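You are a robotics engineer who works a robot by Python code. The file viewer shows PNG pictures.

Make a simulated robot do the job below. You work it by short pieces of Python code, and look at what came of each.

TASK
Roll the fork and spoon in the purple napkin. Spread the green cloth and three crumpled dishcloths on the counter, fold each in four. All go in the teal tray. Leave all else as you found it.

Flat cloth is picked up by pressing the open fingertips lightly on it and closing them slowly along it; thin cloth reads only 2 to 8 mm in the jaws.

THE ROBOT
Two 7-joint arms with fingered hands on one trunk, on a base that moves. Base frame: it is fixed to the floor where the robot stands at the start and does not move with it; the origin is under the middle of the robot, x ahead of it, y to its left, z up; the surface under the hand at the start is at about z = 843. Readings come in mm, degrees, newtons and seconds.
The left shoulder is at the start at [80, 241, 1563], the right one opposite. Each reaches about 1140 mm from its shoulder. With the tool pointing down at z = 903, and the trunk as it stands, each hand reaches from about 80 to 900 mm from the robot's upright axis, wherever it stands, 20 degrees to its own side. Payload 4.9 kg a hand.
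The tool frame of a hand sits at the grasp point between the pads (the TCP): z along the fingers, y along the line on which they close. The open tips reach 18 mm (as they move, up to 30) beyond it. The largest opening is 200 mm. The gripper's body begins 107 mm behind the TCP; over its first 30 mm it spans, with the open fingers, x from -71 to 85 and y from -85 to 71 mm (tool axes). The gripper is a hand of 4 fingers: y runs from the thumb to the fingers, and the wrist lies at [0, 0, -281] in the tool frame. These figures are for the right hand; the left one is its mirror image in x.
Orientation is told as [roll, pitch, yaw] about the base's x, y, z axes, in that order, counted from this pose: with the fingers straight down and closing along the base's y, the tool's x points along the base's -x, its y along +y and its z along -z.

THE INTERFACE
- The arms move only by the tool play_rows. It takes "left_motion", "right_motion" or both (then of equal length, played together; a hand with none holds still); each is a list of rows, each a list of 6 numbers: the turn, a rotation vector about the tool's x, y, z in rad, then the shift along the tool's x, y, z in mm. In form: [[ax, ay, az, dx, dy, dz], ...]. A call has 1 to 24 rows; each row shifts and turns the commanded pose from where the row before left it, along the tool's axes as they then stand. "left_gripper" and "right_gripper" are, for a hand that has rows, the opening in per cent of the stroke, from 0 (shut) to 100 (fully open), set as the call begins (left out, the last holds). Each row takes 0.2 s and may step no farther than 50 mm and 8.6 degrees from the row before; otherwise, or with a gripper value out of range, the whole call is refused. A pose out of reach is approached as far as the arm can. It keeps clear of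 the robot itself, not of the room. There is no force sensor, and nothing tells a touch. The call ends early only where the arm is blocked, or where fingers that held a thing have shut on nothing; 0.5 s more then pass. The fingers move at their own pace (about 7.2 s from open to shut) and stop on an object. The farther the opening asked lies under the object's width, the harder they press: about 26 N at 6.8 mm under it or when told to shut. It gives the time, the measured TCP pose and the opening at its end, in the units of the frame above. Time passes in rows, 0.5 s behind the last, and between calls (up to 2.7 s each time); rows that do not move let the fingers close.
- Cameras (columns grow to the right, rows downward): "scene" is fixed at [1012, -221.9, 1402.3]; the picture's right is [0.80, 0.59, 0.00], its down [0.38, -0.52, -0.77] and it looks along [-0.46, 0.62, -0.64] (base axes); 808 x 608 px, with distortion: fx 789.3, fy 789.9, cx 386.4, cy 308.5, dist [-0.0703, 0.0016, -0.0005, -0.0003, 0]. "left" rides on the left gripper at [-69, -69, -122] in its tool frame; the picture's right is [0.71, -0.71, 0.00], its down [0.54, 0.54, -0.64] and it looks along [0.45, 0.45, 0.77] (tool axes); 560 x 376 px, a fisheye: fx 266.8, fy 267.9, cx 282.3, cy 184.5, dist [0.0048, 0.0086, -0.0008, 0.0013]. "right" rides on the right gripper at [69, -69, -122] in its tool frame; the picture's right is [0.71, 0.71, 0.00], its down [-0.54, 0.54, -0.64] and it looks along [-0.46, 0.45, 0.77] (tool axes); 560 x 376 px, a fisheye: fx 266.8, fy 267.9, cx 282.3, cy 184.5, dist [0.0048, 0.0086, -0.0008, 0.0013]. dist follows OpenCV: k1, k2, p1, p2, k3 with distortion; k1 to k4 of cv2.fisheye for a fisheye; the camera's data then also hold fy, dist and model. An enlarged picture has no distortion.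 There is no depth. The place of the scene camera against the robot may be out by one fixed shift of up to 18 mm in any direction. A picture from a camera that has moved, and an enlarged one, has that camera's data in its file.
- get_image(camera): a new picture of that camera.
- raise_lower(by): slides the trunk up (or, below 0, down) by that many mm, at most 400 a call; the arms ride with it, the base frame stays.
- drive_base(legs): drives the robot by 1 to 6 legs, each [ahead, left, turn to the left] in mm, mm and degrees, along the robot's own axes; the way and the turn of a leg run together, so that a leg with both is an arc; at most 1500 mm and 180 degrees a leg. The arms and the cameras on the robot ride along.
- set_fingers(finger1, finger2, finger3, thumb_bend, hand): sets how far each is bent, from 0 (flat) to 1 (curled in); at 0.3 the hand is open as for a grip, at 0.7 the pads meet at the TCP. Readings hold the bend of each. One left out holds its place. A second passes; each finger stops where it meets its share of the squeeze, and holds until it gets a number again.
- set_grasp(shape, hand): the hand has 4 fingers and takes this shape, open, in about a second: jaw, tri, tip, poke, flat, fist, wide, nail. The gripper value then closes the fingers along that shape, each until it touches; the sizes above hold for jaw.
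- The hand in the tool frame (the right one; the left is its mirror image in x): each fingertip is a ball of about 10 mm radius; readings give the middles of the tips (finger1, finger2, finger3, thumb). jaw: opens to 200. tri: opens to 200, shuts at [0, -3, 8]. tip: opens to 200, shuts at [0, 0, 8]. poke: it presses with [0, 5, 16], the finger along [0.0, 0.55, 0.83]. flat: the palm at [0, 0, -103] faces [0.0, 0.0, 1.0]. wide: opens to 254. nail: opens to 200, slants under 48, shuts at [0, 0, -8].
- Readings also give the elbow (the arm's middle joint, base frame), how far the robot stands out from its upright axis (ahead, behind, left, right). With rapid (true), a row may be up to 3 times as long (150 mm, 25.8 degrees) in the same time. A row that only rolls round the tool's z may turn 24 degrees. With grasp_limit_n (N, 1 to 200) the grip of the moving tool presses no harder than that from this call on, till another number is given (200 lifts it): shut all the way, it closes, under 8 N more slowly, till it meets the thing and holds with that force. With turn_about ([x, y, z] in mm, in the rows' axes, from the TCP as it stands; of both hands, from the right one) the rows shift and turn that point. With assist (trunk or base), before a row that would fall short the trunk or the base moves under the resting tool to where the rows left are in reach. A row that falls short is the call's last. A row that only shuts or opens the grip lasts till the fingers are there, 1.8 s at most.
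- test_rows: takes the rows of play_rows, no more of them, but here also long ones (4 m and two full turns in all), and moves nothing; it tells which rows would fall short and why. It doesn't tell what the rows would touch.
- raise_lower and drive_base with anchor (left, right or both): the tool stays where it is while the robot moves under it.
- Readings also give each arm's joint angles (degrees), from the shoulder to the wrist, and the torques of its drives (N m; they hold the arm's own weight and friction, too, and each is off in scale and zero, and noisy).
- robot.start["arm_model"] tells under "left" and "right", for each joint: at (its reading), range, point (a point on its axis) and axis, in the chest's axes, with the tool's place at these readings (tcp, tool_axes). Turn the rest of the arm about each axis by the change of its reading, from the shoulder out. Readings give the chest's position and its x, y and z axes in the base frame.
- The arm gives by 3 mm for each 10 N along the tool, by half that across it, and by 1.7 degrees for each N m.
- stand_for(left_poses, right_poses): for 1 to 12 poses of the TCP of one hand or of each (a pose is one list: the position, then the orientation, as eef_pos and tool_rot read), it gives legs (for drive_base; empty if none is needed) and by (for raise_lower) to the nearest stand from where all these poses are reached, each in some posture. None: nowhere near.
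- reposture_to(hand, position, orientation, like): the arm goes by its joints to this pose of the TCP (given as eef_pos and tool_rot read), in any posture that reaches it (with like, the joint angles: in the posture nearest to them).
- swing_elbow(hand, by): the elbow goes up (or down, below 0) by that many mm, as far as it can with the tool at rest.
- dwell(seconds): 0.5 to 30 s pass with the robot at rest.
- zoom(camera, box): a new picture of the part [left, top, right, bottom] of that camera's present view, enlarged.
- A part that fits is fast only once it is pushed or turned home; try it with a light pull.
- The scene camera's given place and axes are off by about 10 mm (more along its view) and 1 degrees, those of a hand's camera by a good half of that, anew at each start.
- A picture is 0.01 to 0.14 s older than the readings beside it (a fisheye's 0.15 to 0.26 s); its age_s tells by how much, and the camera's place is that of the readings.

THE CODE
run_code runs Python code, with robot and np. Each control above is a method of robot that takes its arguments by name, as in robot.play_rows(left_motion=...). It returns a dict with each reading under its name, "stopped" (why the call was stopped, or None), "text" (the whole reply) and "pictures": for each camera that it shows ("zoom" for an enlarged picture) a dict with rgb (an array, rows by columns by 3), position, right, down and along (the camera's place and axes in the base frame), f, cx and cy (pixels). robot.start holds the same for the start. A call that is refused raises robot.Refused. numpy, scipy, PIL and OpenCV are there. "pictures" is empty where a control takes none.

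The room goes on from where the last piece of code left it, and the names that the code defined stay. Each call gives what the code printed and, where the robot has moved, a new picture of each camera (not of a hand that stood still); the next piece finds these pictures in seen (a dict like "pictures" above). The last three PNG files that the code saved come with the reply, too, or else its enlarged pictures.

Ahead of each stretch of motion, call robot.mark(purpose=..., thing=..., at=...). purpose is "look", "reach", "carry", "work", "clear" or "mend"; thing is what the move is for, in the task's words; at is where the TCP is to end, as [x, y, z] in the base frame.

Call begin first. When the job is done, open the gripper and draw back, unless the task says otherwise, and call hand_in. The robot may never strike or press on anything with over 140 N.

Request:
begin()

```text
The code runs in /workdir/runs/start0.
time_s: 0.0
left_eef_pos: [520.7, 433.9, 976.2]
left_tool_rot: [0.0, 0.1, 0.0]
left_width: 200.0
left_shape: jaw
left_bend: [0.3, 0.3, 0.3, 0.3]
left_fingertips: [[-110.1, 0.6, 7.5], [-0.1, 109.9, 6.8], [110.6, 0.4, 7.7], [0.0, -109.9, 8.6]]
left_joint angles: [18.2, 5.7, 6.0, 109.4, -0.6, -114.9, 65.6]
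left_joint torques: [0.04, 18.95, -0.87, 12.17, -0.06, -0.02, -0.08]
left_elbow: [160.0, 272.0, 1122.0]
right_eef_pos: [587.5, -5.3, 988.9]
right_tool_rot: [0.0, 0.1, 0.0]
right_width: 200.0
right_shape: jaw
right_bend: [0.3, 0.3, 0.3, 0.3]
right_fingertips: [[109.6, -0.2, 8.5], [-0.7, 109.3, 8.1], [-109.6, -0.1, 8.4], [0.4, -110.1, 8.5]]
right_joint angles: [30.0, 43.5, -86.1, 98.1, 43.8, -98.4, -27.1]
right_joint torques: [-0.09, 23.71, 11.38, 9.32, 0.02, -0.09, -0.03]
right_elbow: [369.0, -360.0, 1240.0]
trunk travel left (down, up): [-581.0, 259.0]
robot x, y, heading: [0.3, 3.9, 0.2]
stands out: [710.0, 300.0, 560.0, 440.0]
chest position: [5.8, 1.0, 1562.6]
chest axes: [[1.0, -0.0001, -0.0037], [0.0001, 1.0, -0.0006], [0.0037, 0.0006, 1.0]]
at 0 s; pictures: scene, right, left
```

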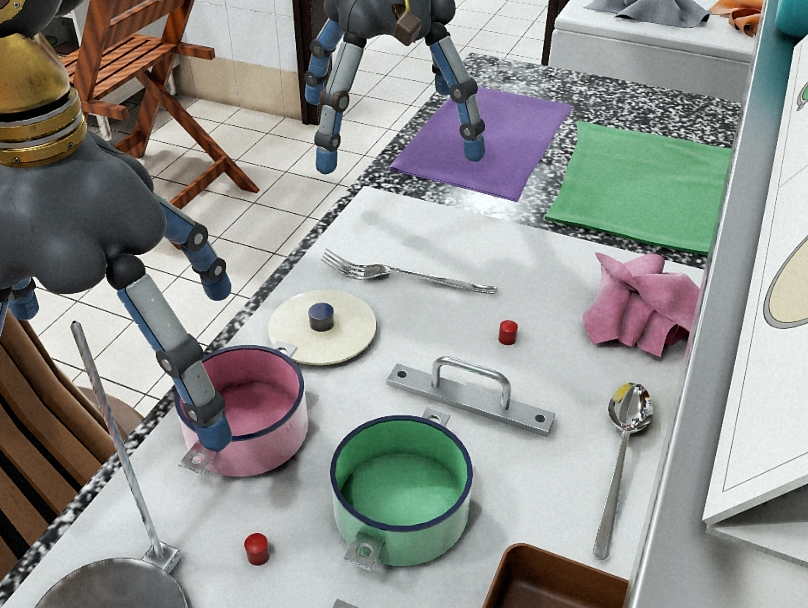

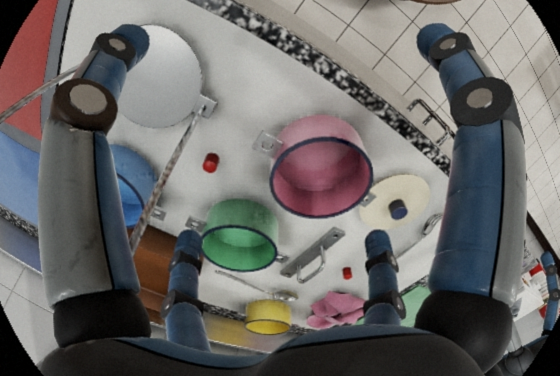

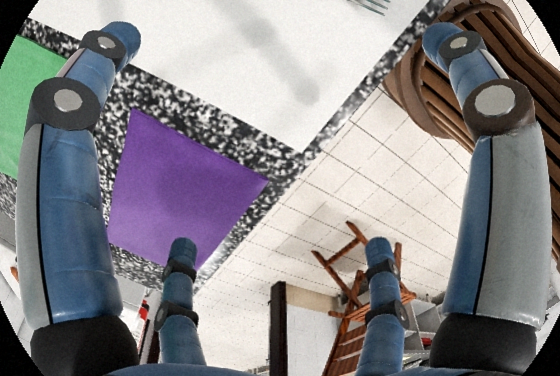

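```python
import numpy as np, cv2, json
from PIL import Image
print(robot.start.keys())
for k,v in robot.start.items():
    if k not in('pictures','text'): print(k, v)
for c,p in robot.start['pictures'].items():
    print(c,{k:(v if k!='rgb' else v.shape) for k,v in p.items()})
r=robot.zoom(camera='scene',box=[500,0,808,230])
r=robot.zoom(camera='scene',box=[350,50,808,400])
r=robot.zoom(camera='right',box=[130,220,450,376])
```

```text
dict_keys(['stopped', 'text', 'time_s', 'left_eef_pos', 'left_tool_rot', 'left_width', 'left_shape', 'left_bend', 'left_fingertips', 'left_joint angles', 'left_joint torques', 'left_elbow', 'right_eef_pos', 'right_tool_rot', 'right_width', 'right_shape', 'right_bend', 'right_fingertips', 'right_joint angles', 'right_joint torques', 'right_elbow', 'trunk travel left (down, up)', 'robot x, y, heading', 'stands out', 'chest position', 'chest axes', 'pictures', 'arm_model'])
stopped None
time_s 0.0
left_eef_pos [520.7, 433.9, 976.2]
left_tool_rot [0.0, 0.1, 0.0]
left_width 200.0
left_shape jaw
left_bend [0.3, 0.3, 0.3, 0.3]
left_fingertips [[-110.1, 0.6, 7.5], [-0.1, 109.9, 6.8], [110.6, 0.4, 7.7], [0.0, -109.9, 8.6]]
left_joint angles [18.2, 5.7, 6.0, 109.4, -0.6, -114.9, 65.6]
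left_joint torques [0.04, 18.95, -0.87, 12.17, -0.06, -0.02, -0.08]
left_elbow [160.0, 272.0, 1122.0]
right_eef_pos [587.5, -5.3, 988.9]
right_tool_rot [0.0, 0.1, 0.0]
right_width 200.0
right_shape jaw
right_bend [0.3, 0.3, 0.3, 0.3]
right_fingertips [[109.6, -0.2, 8.5], [-0.7, 109.3, 8.1], [-109.6, -0.1, 8.4], [0.4, -110.1, 8.5]]
right_joint angles [30.0, 43.5, -86.1, 98.1, 43.8, -98.4, -27.1]
right_joint torques [-0.09, 23.71, 11.38, 9.32, 0.02, -0.09, -0.03]
right_elbow [369.0, -360.0, 1240.0]
trunk travel left (down, up) [-581.0, 259.0]
robot x, y, heading [0.3, 3.9, 0.2]
stands out [710.0, 300.0, 560.0, 440.0]
chest position [5.8, 1.0, 1562.6]
chest axes [[1.0, -0.0001, -0.0037], [0.0001, 1.0, -0.0006], [0.0037, 0.0006, 1.0]]
arm_model {'left': {'at': [18.2, 5.7, 6.0, 109.4, -0.59, -114.94, 65.57], 'range': [[-107.0, 107.0], [-66.0, 124.0], [-147.0, 147.0], [2.0, 147.0], [-164.0, 164.0], [-115.0, 115.0], [-172.0, 172.0]], 'point': [[73.8, 239.9, 110.9], [74.2, 239.9, 0.6], [87.4, 244.2, -132.9], [155.6, 271.0, -440.0], [280.6, 327.4, -421.0], [511.6, 432.5, -301.1], [512.0, 432.6, -371.1]], 'axis': [[-0.0037, -0.0006, 1.0], [0.3124, -0.95, 0.0006], [-0.098, -0.0317, 0.9947], [0.4095, -0.9122, 0.0113], [-0.8229, -0.3747, -0.4271], [0.4135, -0.9105, 0.0021], [-0.0063, -0.0006, 1.0]], 'slides': [False, False, False, False, False, False, False], 'tcp': [513.4, 432.7, -581.8], 'tool_axes': [[-1.0, 0.0, -0.0063], [0.0, 1.0, 0.0006], [0.0063, 0.0006, -1.0]]}, 'right': {'at': [29.95, 43.51, -86.14, 98.07, 43.85, -98.43, -27.13], 'range': [[-107.0, 107.0], [-66.0, 124.0], [-147.0, 147.0], [2.0, 147.0], [-164.0, 164.0], [-115.0, 115.0], [-172.0, 172.0]], 'point': [[73.8, -242.0, 110.6], [74.2, -241.9, 0.3], [154.6, -288.0, -96.8], [364.6, -360.7, -321.1], [451.8, -253.6, -330.7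], [578.4, -6.6, -288.6], [578.8, -6.6, -358.6]], 'axis': [[0.0037, 0.0006, -1.0], [-0.4993, -0.8665, -0.0024], [0.5993, -0.3433, -0.7232], [0.5907, -0.4201, 0.6889], [0.4508, 0.8799, 0.15], [0.8896, -0.4567, 0.0055], [0.0064, 0.0006, -1.0]], 'slides': [False, False, False, False, False, False, False], 'tcp': [580.2, -6.5, -569.3], 'tool_axes': [[-1.0, 0.0007, -0.0064], [0.0007, 1.0, 0.0006], [0.0064, 0.0006, -1.0]]}}
scene {'position': array([1012. , -221.9, 1402.3]), 'right': array([0.8042, 0.5944, 0.    ]), 'down': array([ 0.3818, -0.5165, -0.7665]), 'along': array([-0.4556,  0.6164, -0.6423]), 'f': 789.3, 'cx': 386.4, 'cy': 308.5, 'fy': 789.9, 'dist': array([-0.0703,  0.0016, -0.0005, -0.0003,  0.    ]), 'model': 'radial', 'age_s': 0.114, 'rgb': (608, 808, 3)}
right {'position': array([ 518.2,  -73.2, 1111.6]), 'right': array([-7.060e-01,  7.082e-01,  2.000e-04]), 'down': array([0.5434, 0.5416, 0.6414]), 'along': array([ 0.4542,  0.4529, -0.7672]), 'f': 266.8, 'cx': 282.3, 'cy': 184.5, 'fy': 267.9, 'dist': array([ 0.0048,  0.0086, -0.0008,  0.0013]), 'model': 'fisheye', 'age_s': 0.197, 'rgb': (376, 560, 3)}
left {'position': array([ 588.6,  365.9, 1098.9]), 'right': array([-0.7076, -0.7066,  0.002 ]), 'down': array([-0.54  ,  0.5426,  0.6434]), 'along': array([-0.4556,  0.4541, -0.7655]), 'f': 266.8, 'cx': 282.3, 'cy': 184.5, 'fy': 267.9, 'dist': array([ 0.0048,  0.0086, -0.0008,  0.0013]), 'model': 'fisheye', 'age_s': 0.22, 'rgb': (376, 560, 3)}
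at 0 s; pictures: 002_zoom.png, 003_zoom.png, 004_zoom.png
```

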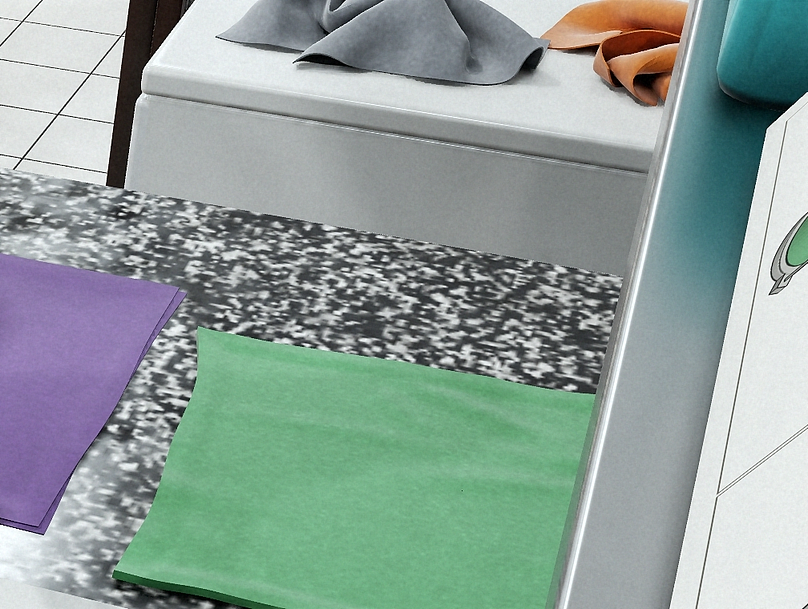

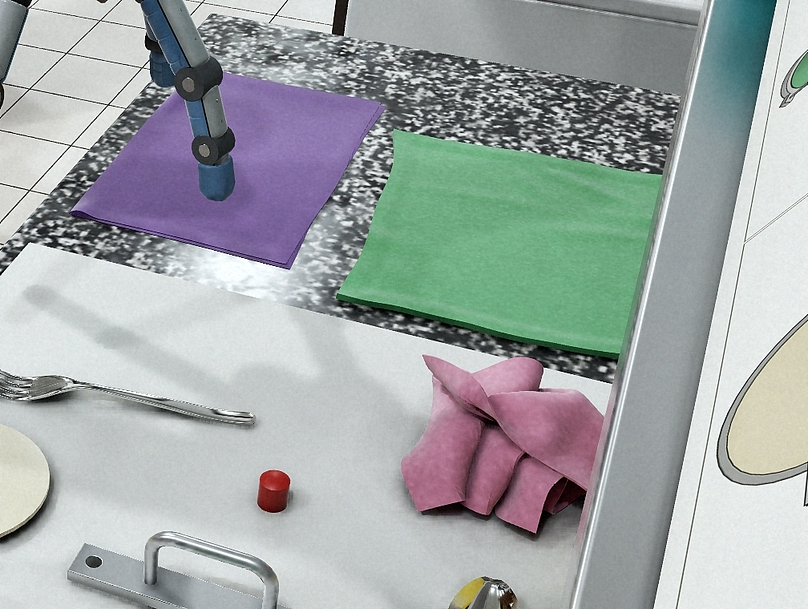

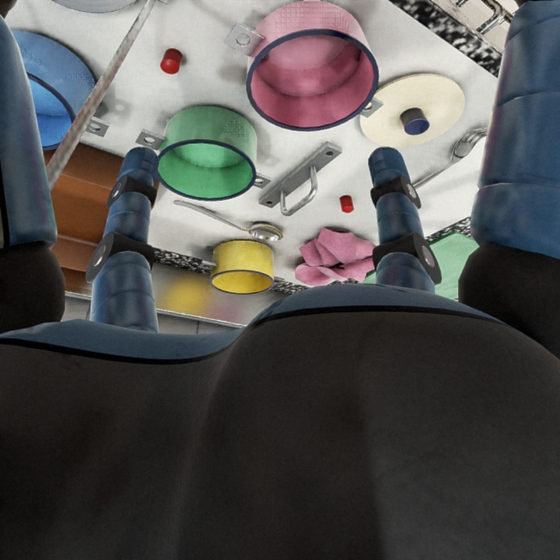

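```python
from scipy.spatial.transform import Rotation as Rot
def proj(p, P):
    P=np.atleast_2d(np.asarray(P,float)); d=P-p['position']
    X=d@p['right'];Y=d@p['down'];Z=d@p['along']
    f=p['f'];fy=p.get('fy',f); m=p.get('model',None); k=p.get('dist',None)
    if m=='fisheye':
        r=np.hypot(X,Y); th=np.arctan2(r,Z)
        td=th*(1+k[0]*th**2+k[1]*th**4+k[2]*th**6+k[3]*th**8)
        s=td/np.maximum(r,1e-9); x=X*s;y=Y*s
    else:
        Zs=np.where(Z>1,Z,np.nan)
        x=X/Zs;y=Y/Zs
        if k is not None and m=='radial':
            r2=x*x+y*y; g=1+k[0]*r2+k[1]*r2**2+k[4]*r2**3
            g=np.where(r2<1.2,g,np.nan)
            x,y=x*g+2*k[2]*x*y+k[3]*(r2+2*x*x), y*g+k[2]*(r2+2*y*y)+2*k[3]*x*y
    return np.stack([p['cx']+f*x,p['cy']+fy*y],-1)
def ray(p,uv):
    f=p['f'];fy=p.get('fy',f); m=p.get('model',None); k=p.get('dist',None)
    x=(uv[0]-p['cx'])/f;y=(uv[1]-p['cy'])/fy
    if m=='fisheye':
        td=np.hypot(x,y); th=td
        for i in range(20):
            th=td/(1+k[0]*th**2+k[1]*th**4+k[2]*th**6+k[3]*th**8)
        d=np.array([np.sin(th)*x/max(td,1e-9),np.sin(th)*y/max(td,1e-9),np.cos(th)])
    else:
        if m=='radial':
            x0,y0=x,y
            for i in range(20):
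                r2=x*x+y*y; g=1+k[0]*r2+k[1]*r2**2+k[4]*r2**3
                x,y=(x0-2*k[2]*x*y-k[3]*(r2+2*x*x))/g,(y0-k[2]*(r2+2*y*y)-2*k[3]*x*y)/g
        d=np.array([x,y,1.]);d/=np.linalg.norm(d)
    return d[0]*p['right']+d[1]*p['down']+d[2]*p['along']
def bp(p,uv,z):
    d=ray(p,uv); t=(z-p['position'][2])/d[2]; return np.round(p['position']+t*d,1)
def tri(*obs):
    A=np.zeros((3,3));b=np.zeros(3)
    for p,uv in obs:
        d=ray(p,uv);M=np.eye(3)-np.outer(d,d);A+=M;b+=M@p['position']
    X=np.linalg.solve(A,b)
    res=[np.linalg.norm(np.cross(ray(p,uv),X-p['position'])) for p,uv in obs]
    return np.round(X,1),np.round(res,1)
def ortho(p,xr,yr,z,s=1.0,grid=100,name=None):
    # image: up = +x, left = +y
    xs=np.arange(xr[1],xr[0],-1/s);ys=np.arange(yr[1],yr[0],-1/s)
    Yg,Xg=np.meshgrid(ys,xs)
    uv=proj(p,np.stack([Xg.ravel(),Yg.ravel(),np.full(Xg.size,z)],-1)).reshape(Xg.shape+(2,))
    uv=np.nan_to_num(uv,nan=-10).astype(np.float32)
    im=cv2.remap(np.ascontiguousarray(p['rgb']),uv[...,0],uv[...,1],cv2.INTER_CUBIC)
    if grid:
        ov=im.copy()
        for x in np.arange(np.ceil(xr[0]/grid)*grid,xr[1]+1,grid):
            r=int((xr[1]-x)*s);cv2.line(ov,(0,r),(im.shape[1],r),(255,255,0),1)
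        for y in np.arange(np.ceil(yr[0]/grid)*grid,yr[1]+1,grid):
            c=int((yr[1]-y)*s);cv2.line(ov,(c,0),(c,im.shape[0]),(255,255,0),1)
        im=cv2.addWeighted(ov,0.4,im,0.6,0)
        for x in np.arange(np.ceil(xr[0]/grid)*grid,xr[1]+1,grid):
            r=int((xr[1]-x)*s);cv2.putText(im,str(int(x)),(2,r-2),0,0.4,(255,0,0),1)
        for y in np.arange(np.ceil(yr[0]/grid)*grid,yr[1]+1,grid):
            c=int((yr[1]-y)*s);cv2.putText(im,str(int(y)),(c+2,12),0,0.4,(255,0,0),1)
    if name: Image.fromarray(im).save(name)
    return im
S0=robot.start['pictures']
ortho(S0['scene'],(300,1150),(-300,1400),843,0.7,name='a.png')
ortho(S0['left'],(200,1150),(100,1300),843,0.8,name='b.png')
ortho(S0['right'],(300,1250),(-500,900),843,0.8,name='c.png')
```

```text
at 0 s; pictures: a.png, b.png, c.png
```

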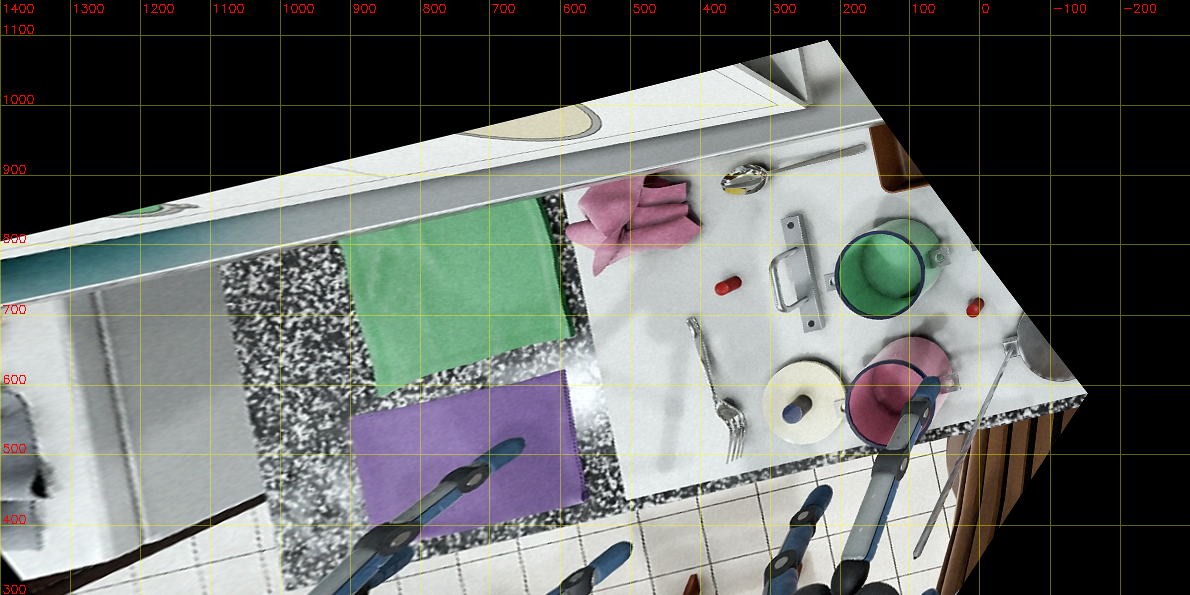

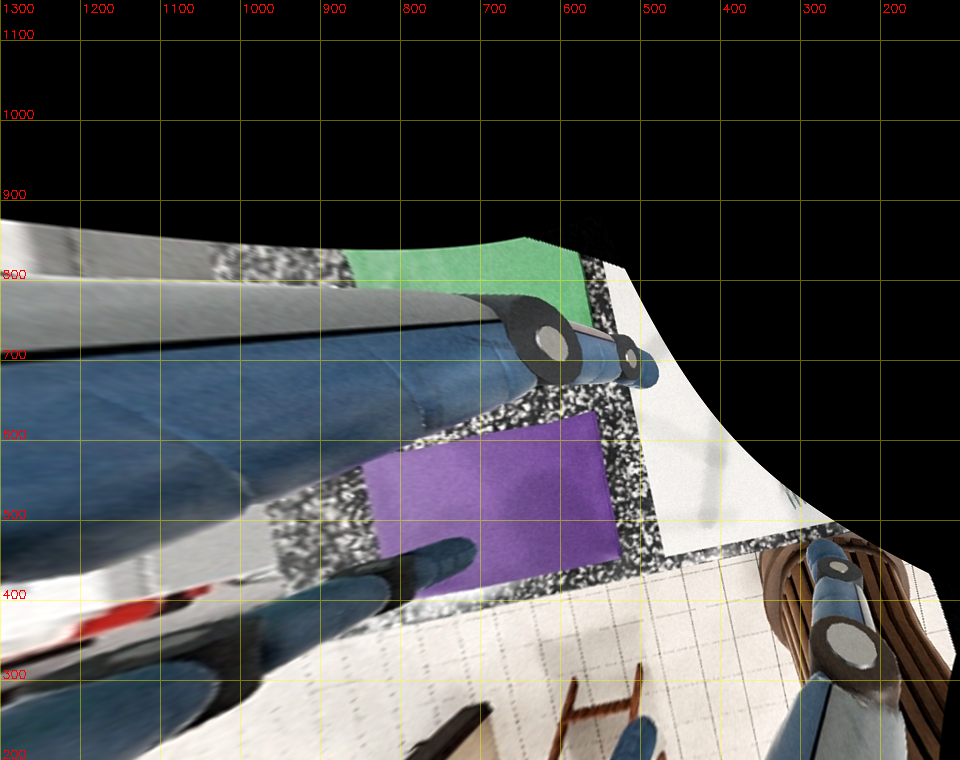

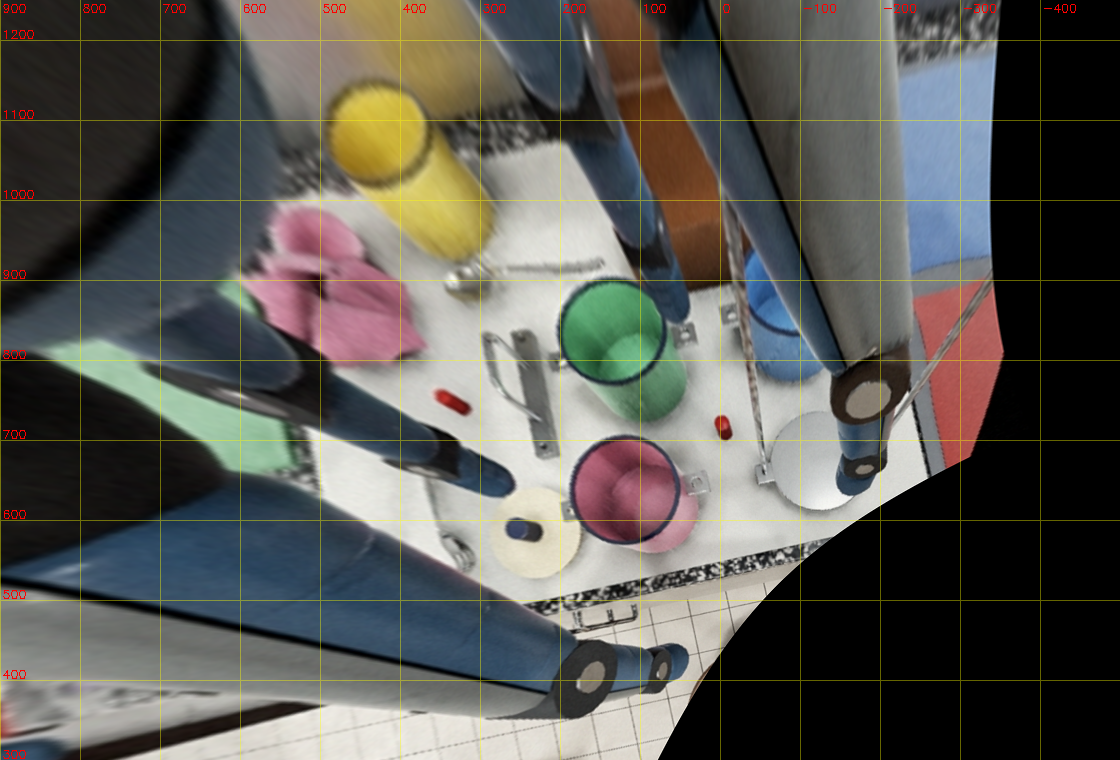

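```python
r=robot.zoom(camera='scene',box=[660,0,808,150])
r=robot.zoom(camera='left',box=[0,180,260,376])
r=robot.zoom(camera='right',box=[420,200,560,376])
```

```text
at 0 s; pictures: 005_zoom.png, 006_zoom.png, 007_zoom.png
```

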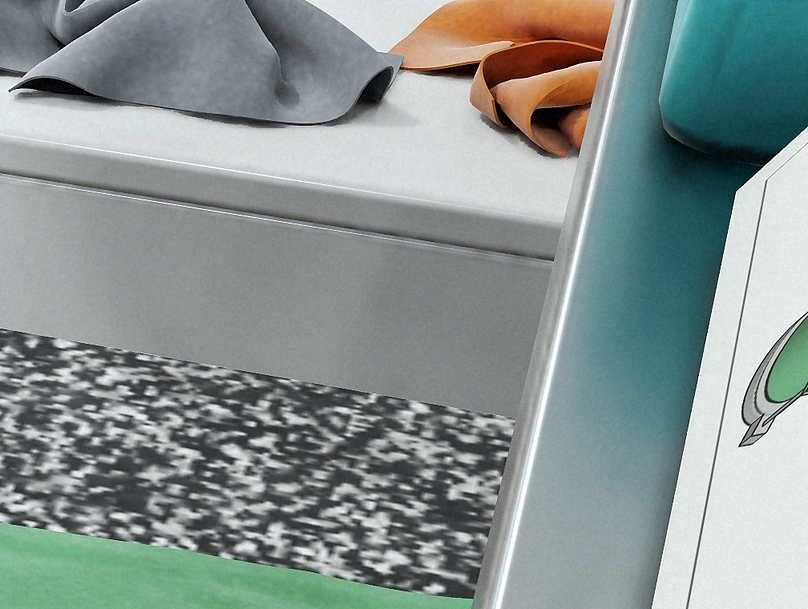

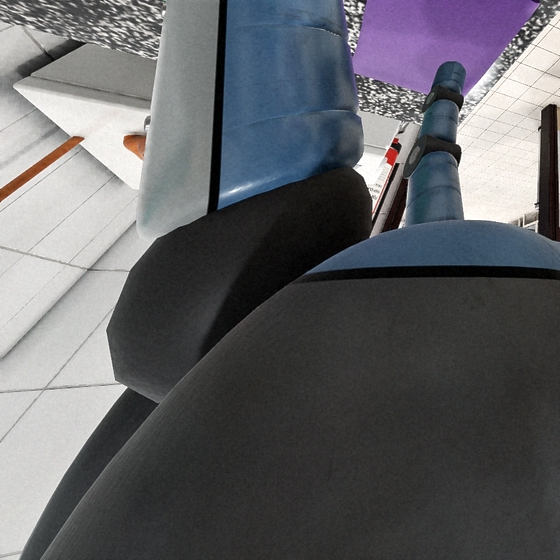

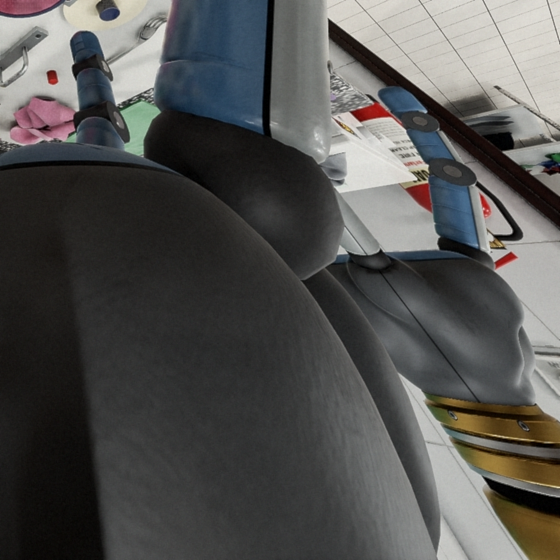

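```python
r=robot.zoom(camera='scene',box=[380,130,540,230])
r=robot.zoom(camera='scene',box=[520,160,720,280])
r=robot.zoom(camera='scene',box=[500,80,640,180])
```

```text
at 0 s; pictures: 008_zoom.png, 009_zoom.png, 010_zoom.png
```

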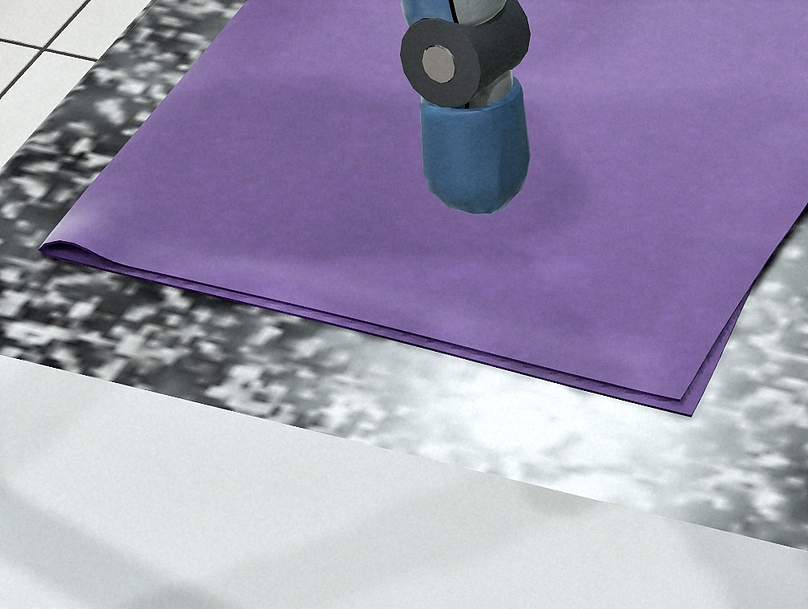

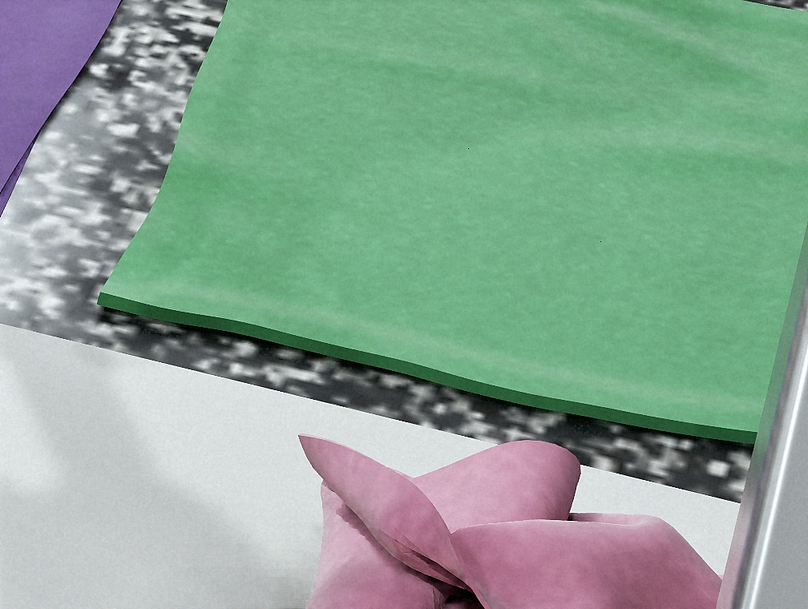

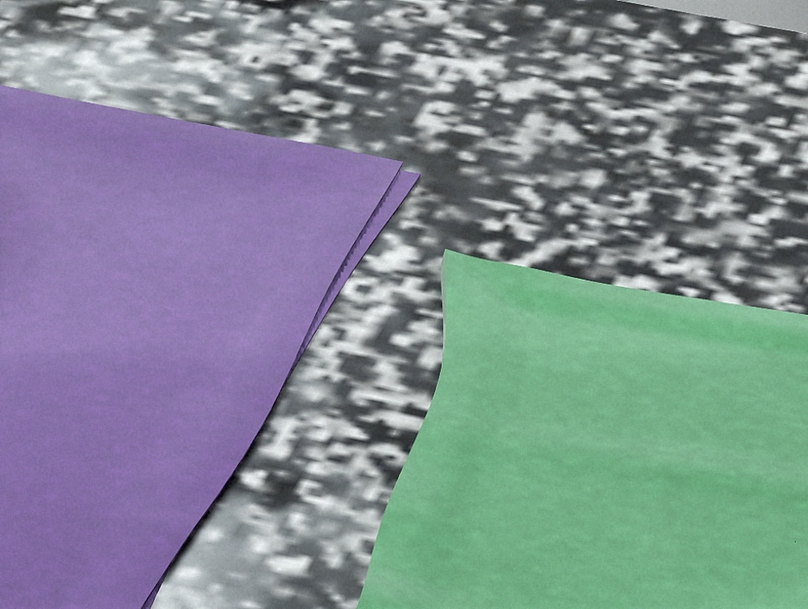

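```python
R0=np.diag([-1.,1,-1])
def Rtool(rpy): return Rot.from_euler('xyz',rpy,degrees=True).as_matrix()@R0
def tips(st,h):
    return np.array(st[h+'_eef_pos'])+np.array(st[h+'_fingertips'])@Rtool(st[h+'_tool_rot']).T
im=S0['scene']['rgb'].copy()
for h in('left','right'):
    T=tips(robot.start,h); uv=proj(S0['scene'],T); print(T.round(1),uv.round(1))
    for q in uv:
        if np.isfinite(q).all(): cv2.circle(im,(int(q[0]),int(q[1])),3,(255,0,0),-1)
Image.fromarray(cv2.resize(im,None,fx=1.6,fy=1.6,interpolation=cv2.INTER_CUBIC)).save('a.png')
ortho(S0['scene'],(-1500,800),(0,3200),0,0.3,grid=250,name='b.png')
ortho(S0['left'],(-1500,800),(-500,3200),0,0.3,grid=250,name='c.png')
```

```text
[[630.8 434.5 968.5]
 [520.8 543.8 969.4]
 [410.1 434.3 968.7]
 [520.7 324.  967.6]] [[463.2 168.7]
 [434.9 105.7]
 [309.2 114.3]
 [320.1 180.5]]
[[ 477.9   -5.5  980.6]
 [ 588.2  104.   980.8]
 [ 697.1   -5.4  980.3]
 [ 587.1 -115.4  980.4]] [[ 25.  317.5]
 [212.3 300.1]
 [208.  439.5]
 [-19.  463. ]]
at 0 s; pictures: a.png, b.png, c.png
```

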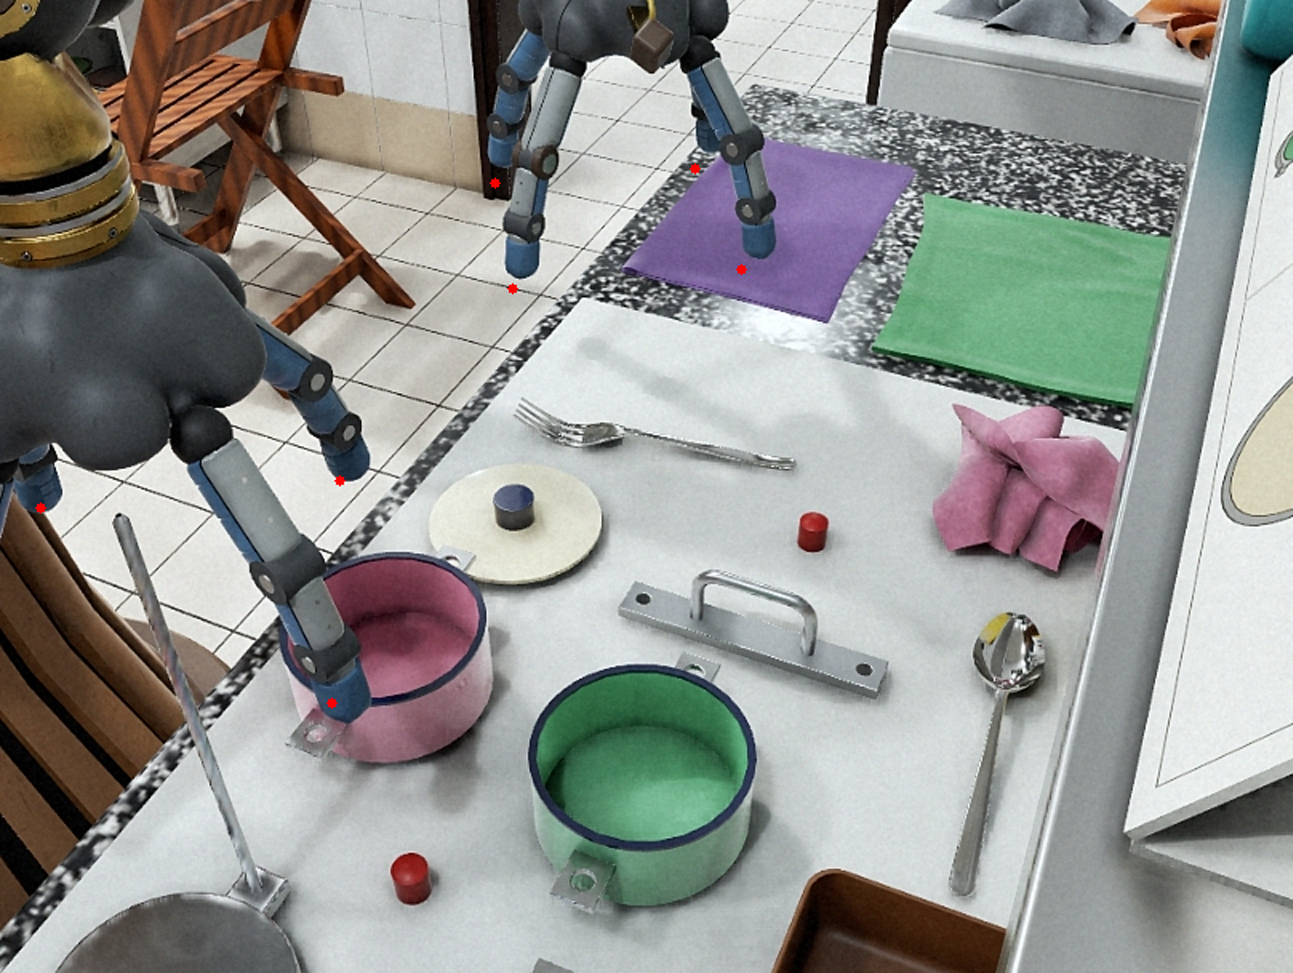

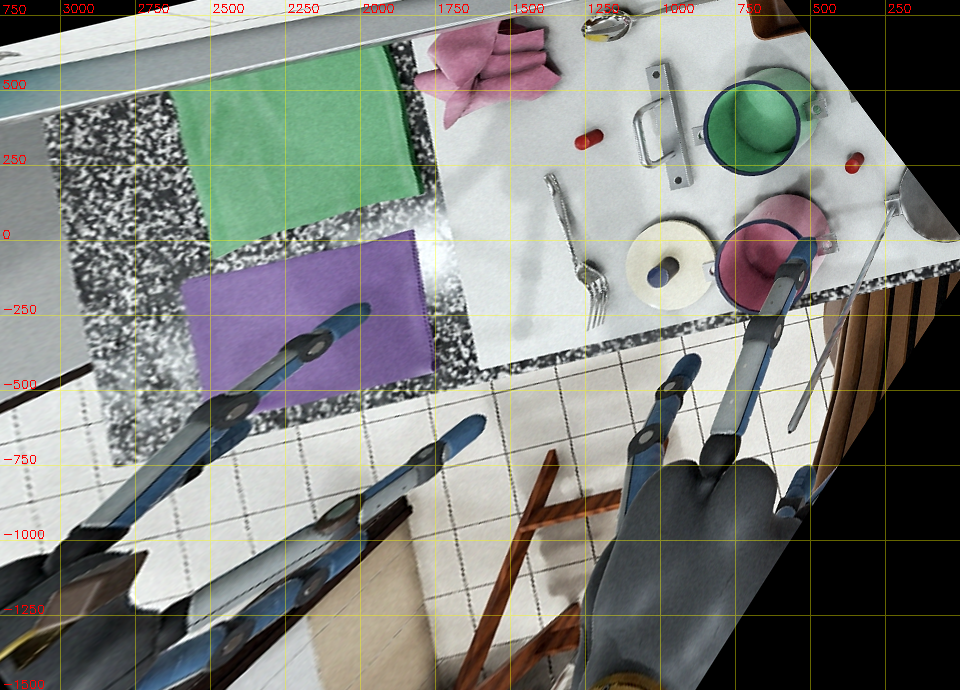

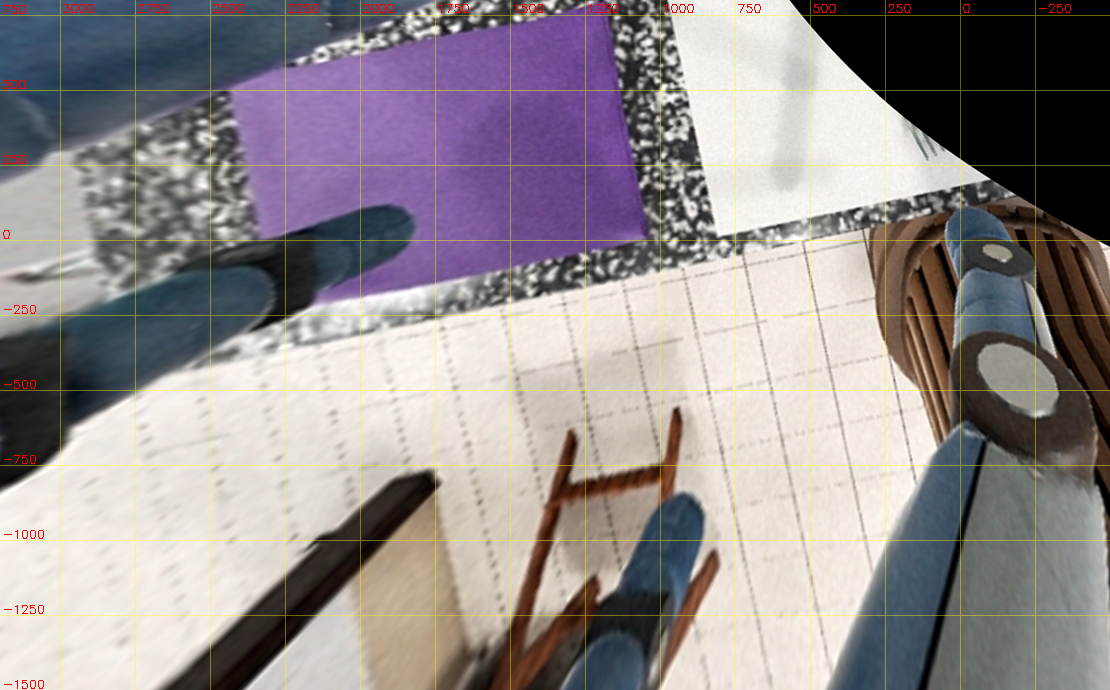

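```python
Z={}
Z['a']=robot.zoom(camera='scene',box=[290,50,500,190])['pictures']['zoom']
Z['b']=robot.zoom(camera='scene',box=[0,250,280,460])['pictures']['zoom']
for k in 'ab': print({a:(b if a!='rgb' else b.shape) for a,b in Z[k].items()})
```

```text
{'position': array([1012. , -221.9, 1402.3]), 'right': array([0.8042, 0.5944, 0.    ]), 'down': array([ 0.3818, -0.5165, -0.7665]), 'along': array([-0.4556,  0.6164, -0.6423]), 'f': 3010.0, 'cx': 370.6, 'cy': 1027.5, 'age_s': 0.114, 'rgb': (609, 808, 3)}
{'position': array([1012. , -221.9, 1402.3]), 'right': array([0.8042, 0.5944, 0.    ]), 'down': array([ 0.3818, -0.5165, -0.7665]), 'along': array([-0.4556,  0.6164, -0.6423]), 'f': 2217.5, 'cx': 1107.4, 'cy': 170.8, 'age_s': 0.114, 'rgb': (609, 808, 3)}
at 0 s; pictures: 011_zoom.png, 012_zoom.png
```

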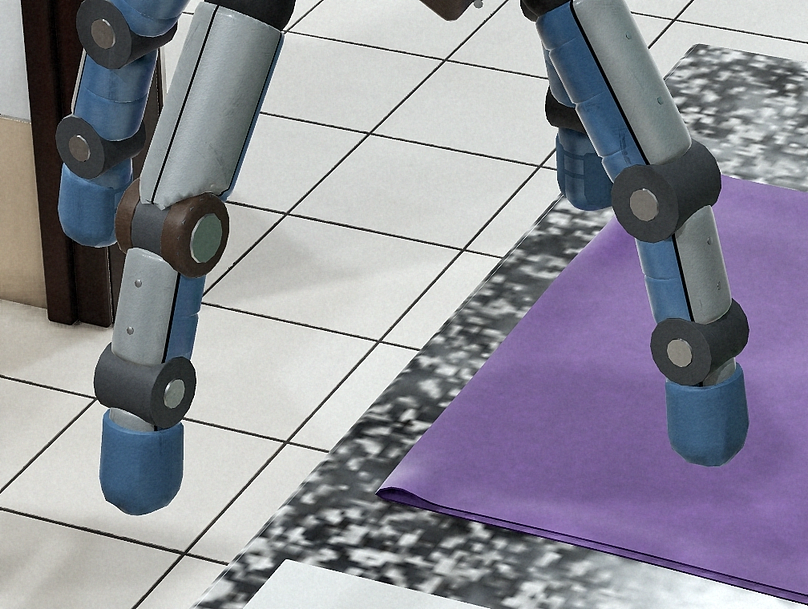

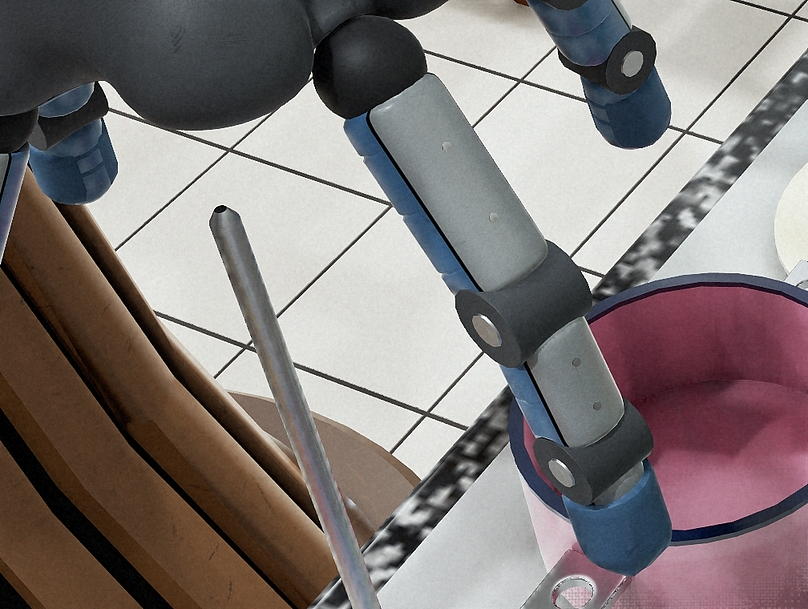

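```python
def overlay(p,P,scale=2,rad=10,name=None,col=(255,0,0)):
    im=cv2.resize(p['rgb'],None,fx=scale,fy=scale,interpolation=cv2.INTER_CUBIC)
    P=np.atleast_2d(P)
    for X in P:
        d=X-p['position'];d=d/np.linalg.norm(d);a=np.cross(d,[0.3,0.5,0.8]);a/=np.linalg.norm(a);b=np.cross(d,a)
        t=np.linspace(0,2*np.pi,40)[:,None]
        q=(proj(p,X+rad*(np.cos(t)*a+np.sin(t)*b))+0.5)*scale-0.5
        if np.isfinite(q).all(): cv2.polylines(im,[np.round(q).astype(np.int32)],True,col,1)
    if name: Image.fromarray(im).save(name)
    return im
overlay(S0['left'],tips(robot.start,'left'),2.4,name='a.png');overlay(S0['right'],tips(robot.start,'right'),2.4,name='b.png');
```

```text
at 0 s; pictures: a.png, b.png
```

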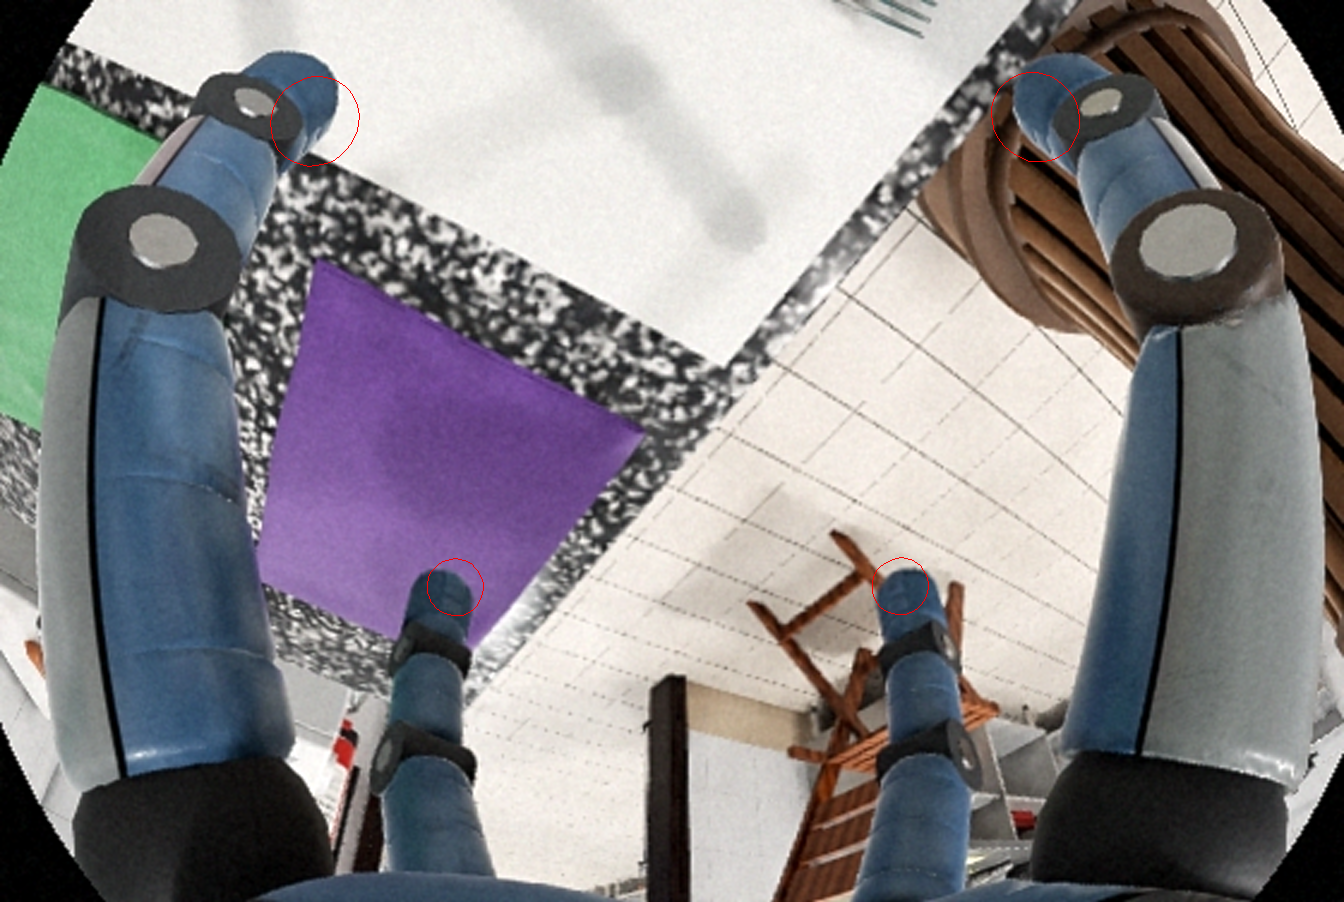

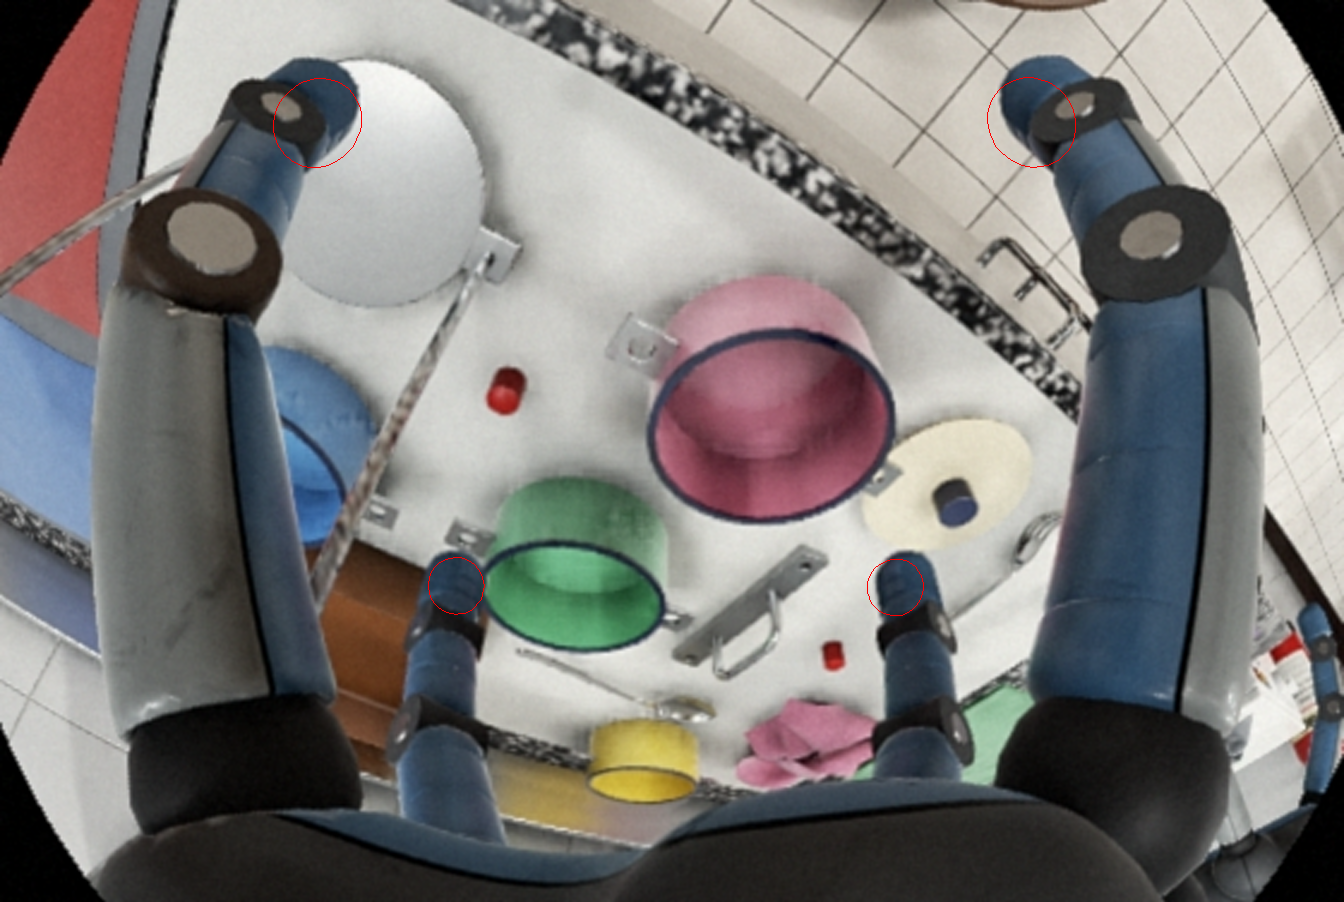

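```python
from scipy.optimize import least_squares
g=robot.get_image(camera='scene'); print(g.keys()); print(g['text'])
CAL={'scene':np.zeros(6),'left':np.zeros(6),'right':np.zeros(6)}
def tag(p,cam,st):
    q=dict(p);q['cam']=cam
    q['Rt']=np.eye(3) if cam=='scene' else Rtool(st[cam+'_tool_rot'])
    return q
def fix(p,cal=None):
    c=(cal or CAL)[p['cam']];Rt=p['Rt']
    dR=Rot.from_rotvec(Rt@np.radians(c[:3])).as_matrix()
    q=dict(p);q['position']=p['position']+Rt@c[3:]
    for k in('right','down','along'):q[k]=dR@p[k]
    return q
KN=[] # known: (pic,uv,X,sigma_px)
UN=[] # unknown: dict(obs=[(pic,uv,sig)], z=(z,sig) or None)
P0={c:tag(S0[c],c,robot.start) for c in S0}
Za=tag(Z['a'],'scene',None);Zb=tag(Z['b'],'scene',None)
TL=tips(robot.start,'left');TR=tips(robot.start,'right')
for uv,X in [((706,430),TL[0]),((586,180),TL[1]),((93,216),TL[2]),((141,478),TL[3])]: KN.append((Za,uv,X,6))
for uv,X in [((76,172),TR[0]),((633,116),TR[1]),((622,535),TR[2])]: KN.append((Zb,uv,X,6))
s24=lambda uv:((uv[0]+.5)/2.4-.5,(uv[1]+.5)/2.4-.5)
for uv,X in [((293,96),TL[0]),((441,597),TL[1]),((910,596),TL[2]),((1058,98),TL[3])]: KN.append((P0['left'],s24(uv),X,4))
for uv,X in [((1045,100),TR[0]),((905,579),TR[1]),((454,579),TR[2]),((313,102),TR[3])]: KN.append((P0['right'],s24(uv),X,4))
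UN+= [dict(obs=[(P0['left'],s24((317,261)),1),(P0['scene'],(517,202),1)],z=(842,4)),
      dict(obs=[(P0['left'],s24((646,436)),1),(Za,(377,493),3)],z=(843,4)),
      dict(obs=[(P0['left'],s24((724,366)),1),(Za,(286,561),3)],z=(843,2)),
      dict(obs=[(P0['left'],s24((43,84)),1.5),(P0['scene'],(545,217),1)],z=(846,4)),
      dict(obs=[(P0['right'],s24((505,400)),1),(P0['scene'],(256,542),1)],z=None),
      dict(obs=[(P0['right'],s24((833,661)),1),(P0['scene'],(508,326),1)],z=None),
      dict(obs=[(P0['right'],s24((957,508)),1),(P0['scene'],(321,311),1)],z=None),
      dict(obs=[(P0['right'],s24((808,566)),1),(P0['scene'],(402,374),1)],z=None),
      dict(obs=[(P0['right'],s24((689,654)),1),(P0['scene'],(540,418),1)],z=None)]
def BA(verbose=True):
    cams=['scene','left','right']
    X0=[tri(*[(fix(p),uv) for p,uv,s in u['obs']])[0] for u in UN]
    x0=np.concatenate([CAL[c] for c in cams]+X0)
    pri=np.array([1,1,1,14,14,14]+[.6,.6,.6,5,5,5]*2)
    def res(x):
        cal={c:x[6*i:6*i+6] for i,c in enumerate(cams)}; r=[x[:18]/pri]; cache={}
        def F(p):
            if id(p) not in cache: cache[id(p)]=fix(p,cal)
            return cache[id(p)]
        for p,uv,X,s in KN: r.append((proj(F(p),X)[0]-uv)/s)
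        for j,u in enumerate(UN):
            X=x[18+3*j:21+3*j]
            for p,uv,s in u['obs']: r.append((proj(F(p),X)[0]-uv)/s)
            if u['z']: r.append([(X[2]-u['z'][0])/u['z'][1]])
        return np.concatenate(r)
    o=least_squares(res,x0,loss='soft_l1')
    for i,c in enumerate(cams): CAL[c]=o.x[6*i:6*i+6]
    if verbose:
        print({c:CAL[c].round(2) for c in cams}); print(o.x[18:].reshape(-1,3).round(1)); print(o.fun.round(1))
BA()
```

```text
dict_keys(['stopped', 'text', 'taken', 'pictures'])
taken
{'scene': array([ -1.14,  -0.5 ,  -0.04, -16.69,  10.96,  -9.19]), 'left': array([0.22, 0.2 , 0.13, 4.22, 4.62, 9.55]), 'right': array([-0.74, -0.21, -0.12, -3.74,  0.61,  1.3 ])}
[[630.1 556.2 840.7]
 [451.6 524.8 841.3]
 [455.  468.5 843.2]
 [698.5 493.1 881.1]
 [712.6  -1.5 860.1]
 [745.7 327.9 860. ]
 [586.7 227.6 868.7]
 [692.6 220.2 849.8]
 [826.1 247.7 849.8]]
[-1.1 -0.5 -0.  -1.2  0.8 -0.7  0.4  0.3  0.2  0.8  0.9  1.9 -1.2 -0.4
 -0.2 -0.7  0.1  0.3 -0.5  0.1  0.3  0.1  0.1  0.2  0.   0.3 -0.1  0.
 -0.4  0.4  0.1 -1.  -0.8  0.9  0.3  0.2  0.1 -0.   0.2 -0.  -0.4  0.5
 -0.5 -0.3  0.1 -0.2  0.2  0.  -0.2 -0.  -0.2 -0.  -0.3 -0.2 -0.2 -0.2
 -0.3 -0.4 -0.1  0.  -0.1  0.1  0.1 45.3 -0.1  0.9 -0.2  8.8 -0.2 -0.3
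  0.1 -0.2  0.3  0.3 -0.   0.2  0.3  0.3 -0.1  0.3 -0.7 -0.7  0.1 -0.5
  0.5  0.7 -0.1  0.3]
at 0 s; pictures: none, as the robot has not moved
```

```python
del UN[3]; BA()
sc=fix(P0['scene'])
for n,uv in [('board corner',(364,186)),('board front',(0,608+10)),('cnt front a',(0,590)),('cnt front b',(300,246)),('cnt corner',(468,54)),('cnt end',(740,102)),('board edge',(700,268))]:
    print(n,bp(sc,uv,841))
ortho(sc,(300,1150),(-300,1200),842,0.9,name='a.png');
```

```text
{'scene': array([ -1.07,  -0.49,  -0.11, -18.04,  10.62, -10.8 ]), 'left': array([ 0.28, -0.02, -0.03,  4.16,  4.9 ,  8.  ]), 'right': array([-0.74, -0.21, -0.12, -3.76,  0.65,  1.3 ])}
[[630.3 556.5 841.3]
 [451.8 524.8 841.5]
 [455.2 468.5 843.4]
 [712.3  -1.5 860.5]
 [745.4 327.4 860.4]
 [586.6 227.5 868.9]
 [692.3 219.9 850.2]
 [825.6 247.2 850.2]]
[-1.1 -0.5 -0.1 -1.3  0.8 -0.8  0.5 -0.  -0.   0.8  1.   1.6 -1.2 -0.3
 -0.2 -0.8  0.1  0.3 -0.3  0.   0.3  0.1  0.1  0.2  0.1  0.3 -0.3  0.
 -0.3  0.4  0.2 -0.9 -0.2  0.7  0.4 -0.  -0.  -0.1 -0.   0.1 -0.4  0.4
 -0.5 -0.3  0.1 -0.3  0.2  0.   0.3 -0.2  0.3 -0.3 -0.2 -0.2 -0.2 -0.2
 -0.2 -0.4 -0.1  0.1 -0.1  0.2  0.2 -0.2 -0.2  0.1 -0.1  0.3  0.3 -0.
  0.2  0.3  0.3 -0.1  0.3 -0.6 -0.7  0.1 -0.5  0.5  0.6 -0.1  0.3]
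board corner [452.  472.1 841. ]
board front [ 593.3 -158.7  841. ]
cnt front a [ 573.1 -145.   841. ]
cnt front b [470.7 325.3 841. ]
cnt corner [340.4 906.8 841. ]
cnt end [ 773.  1010.2  841. ]
board edge [865.1 561.9 841. ]
at 0 s; pictures: a.png
```

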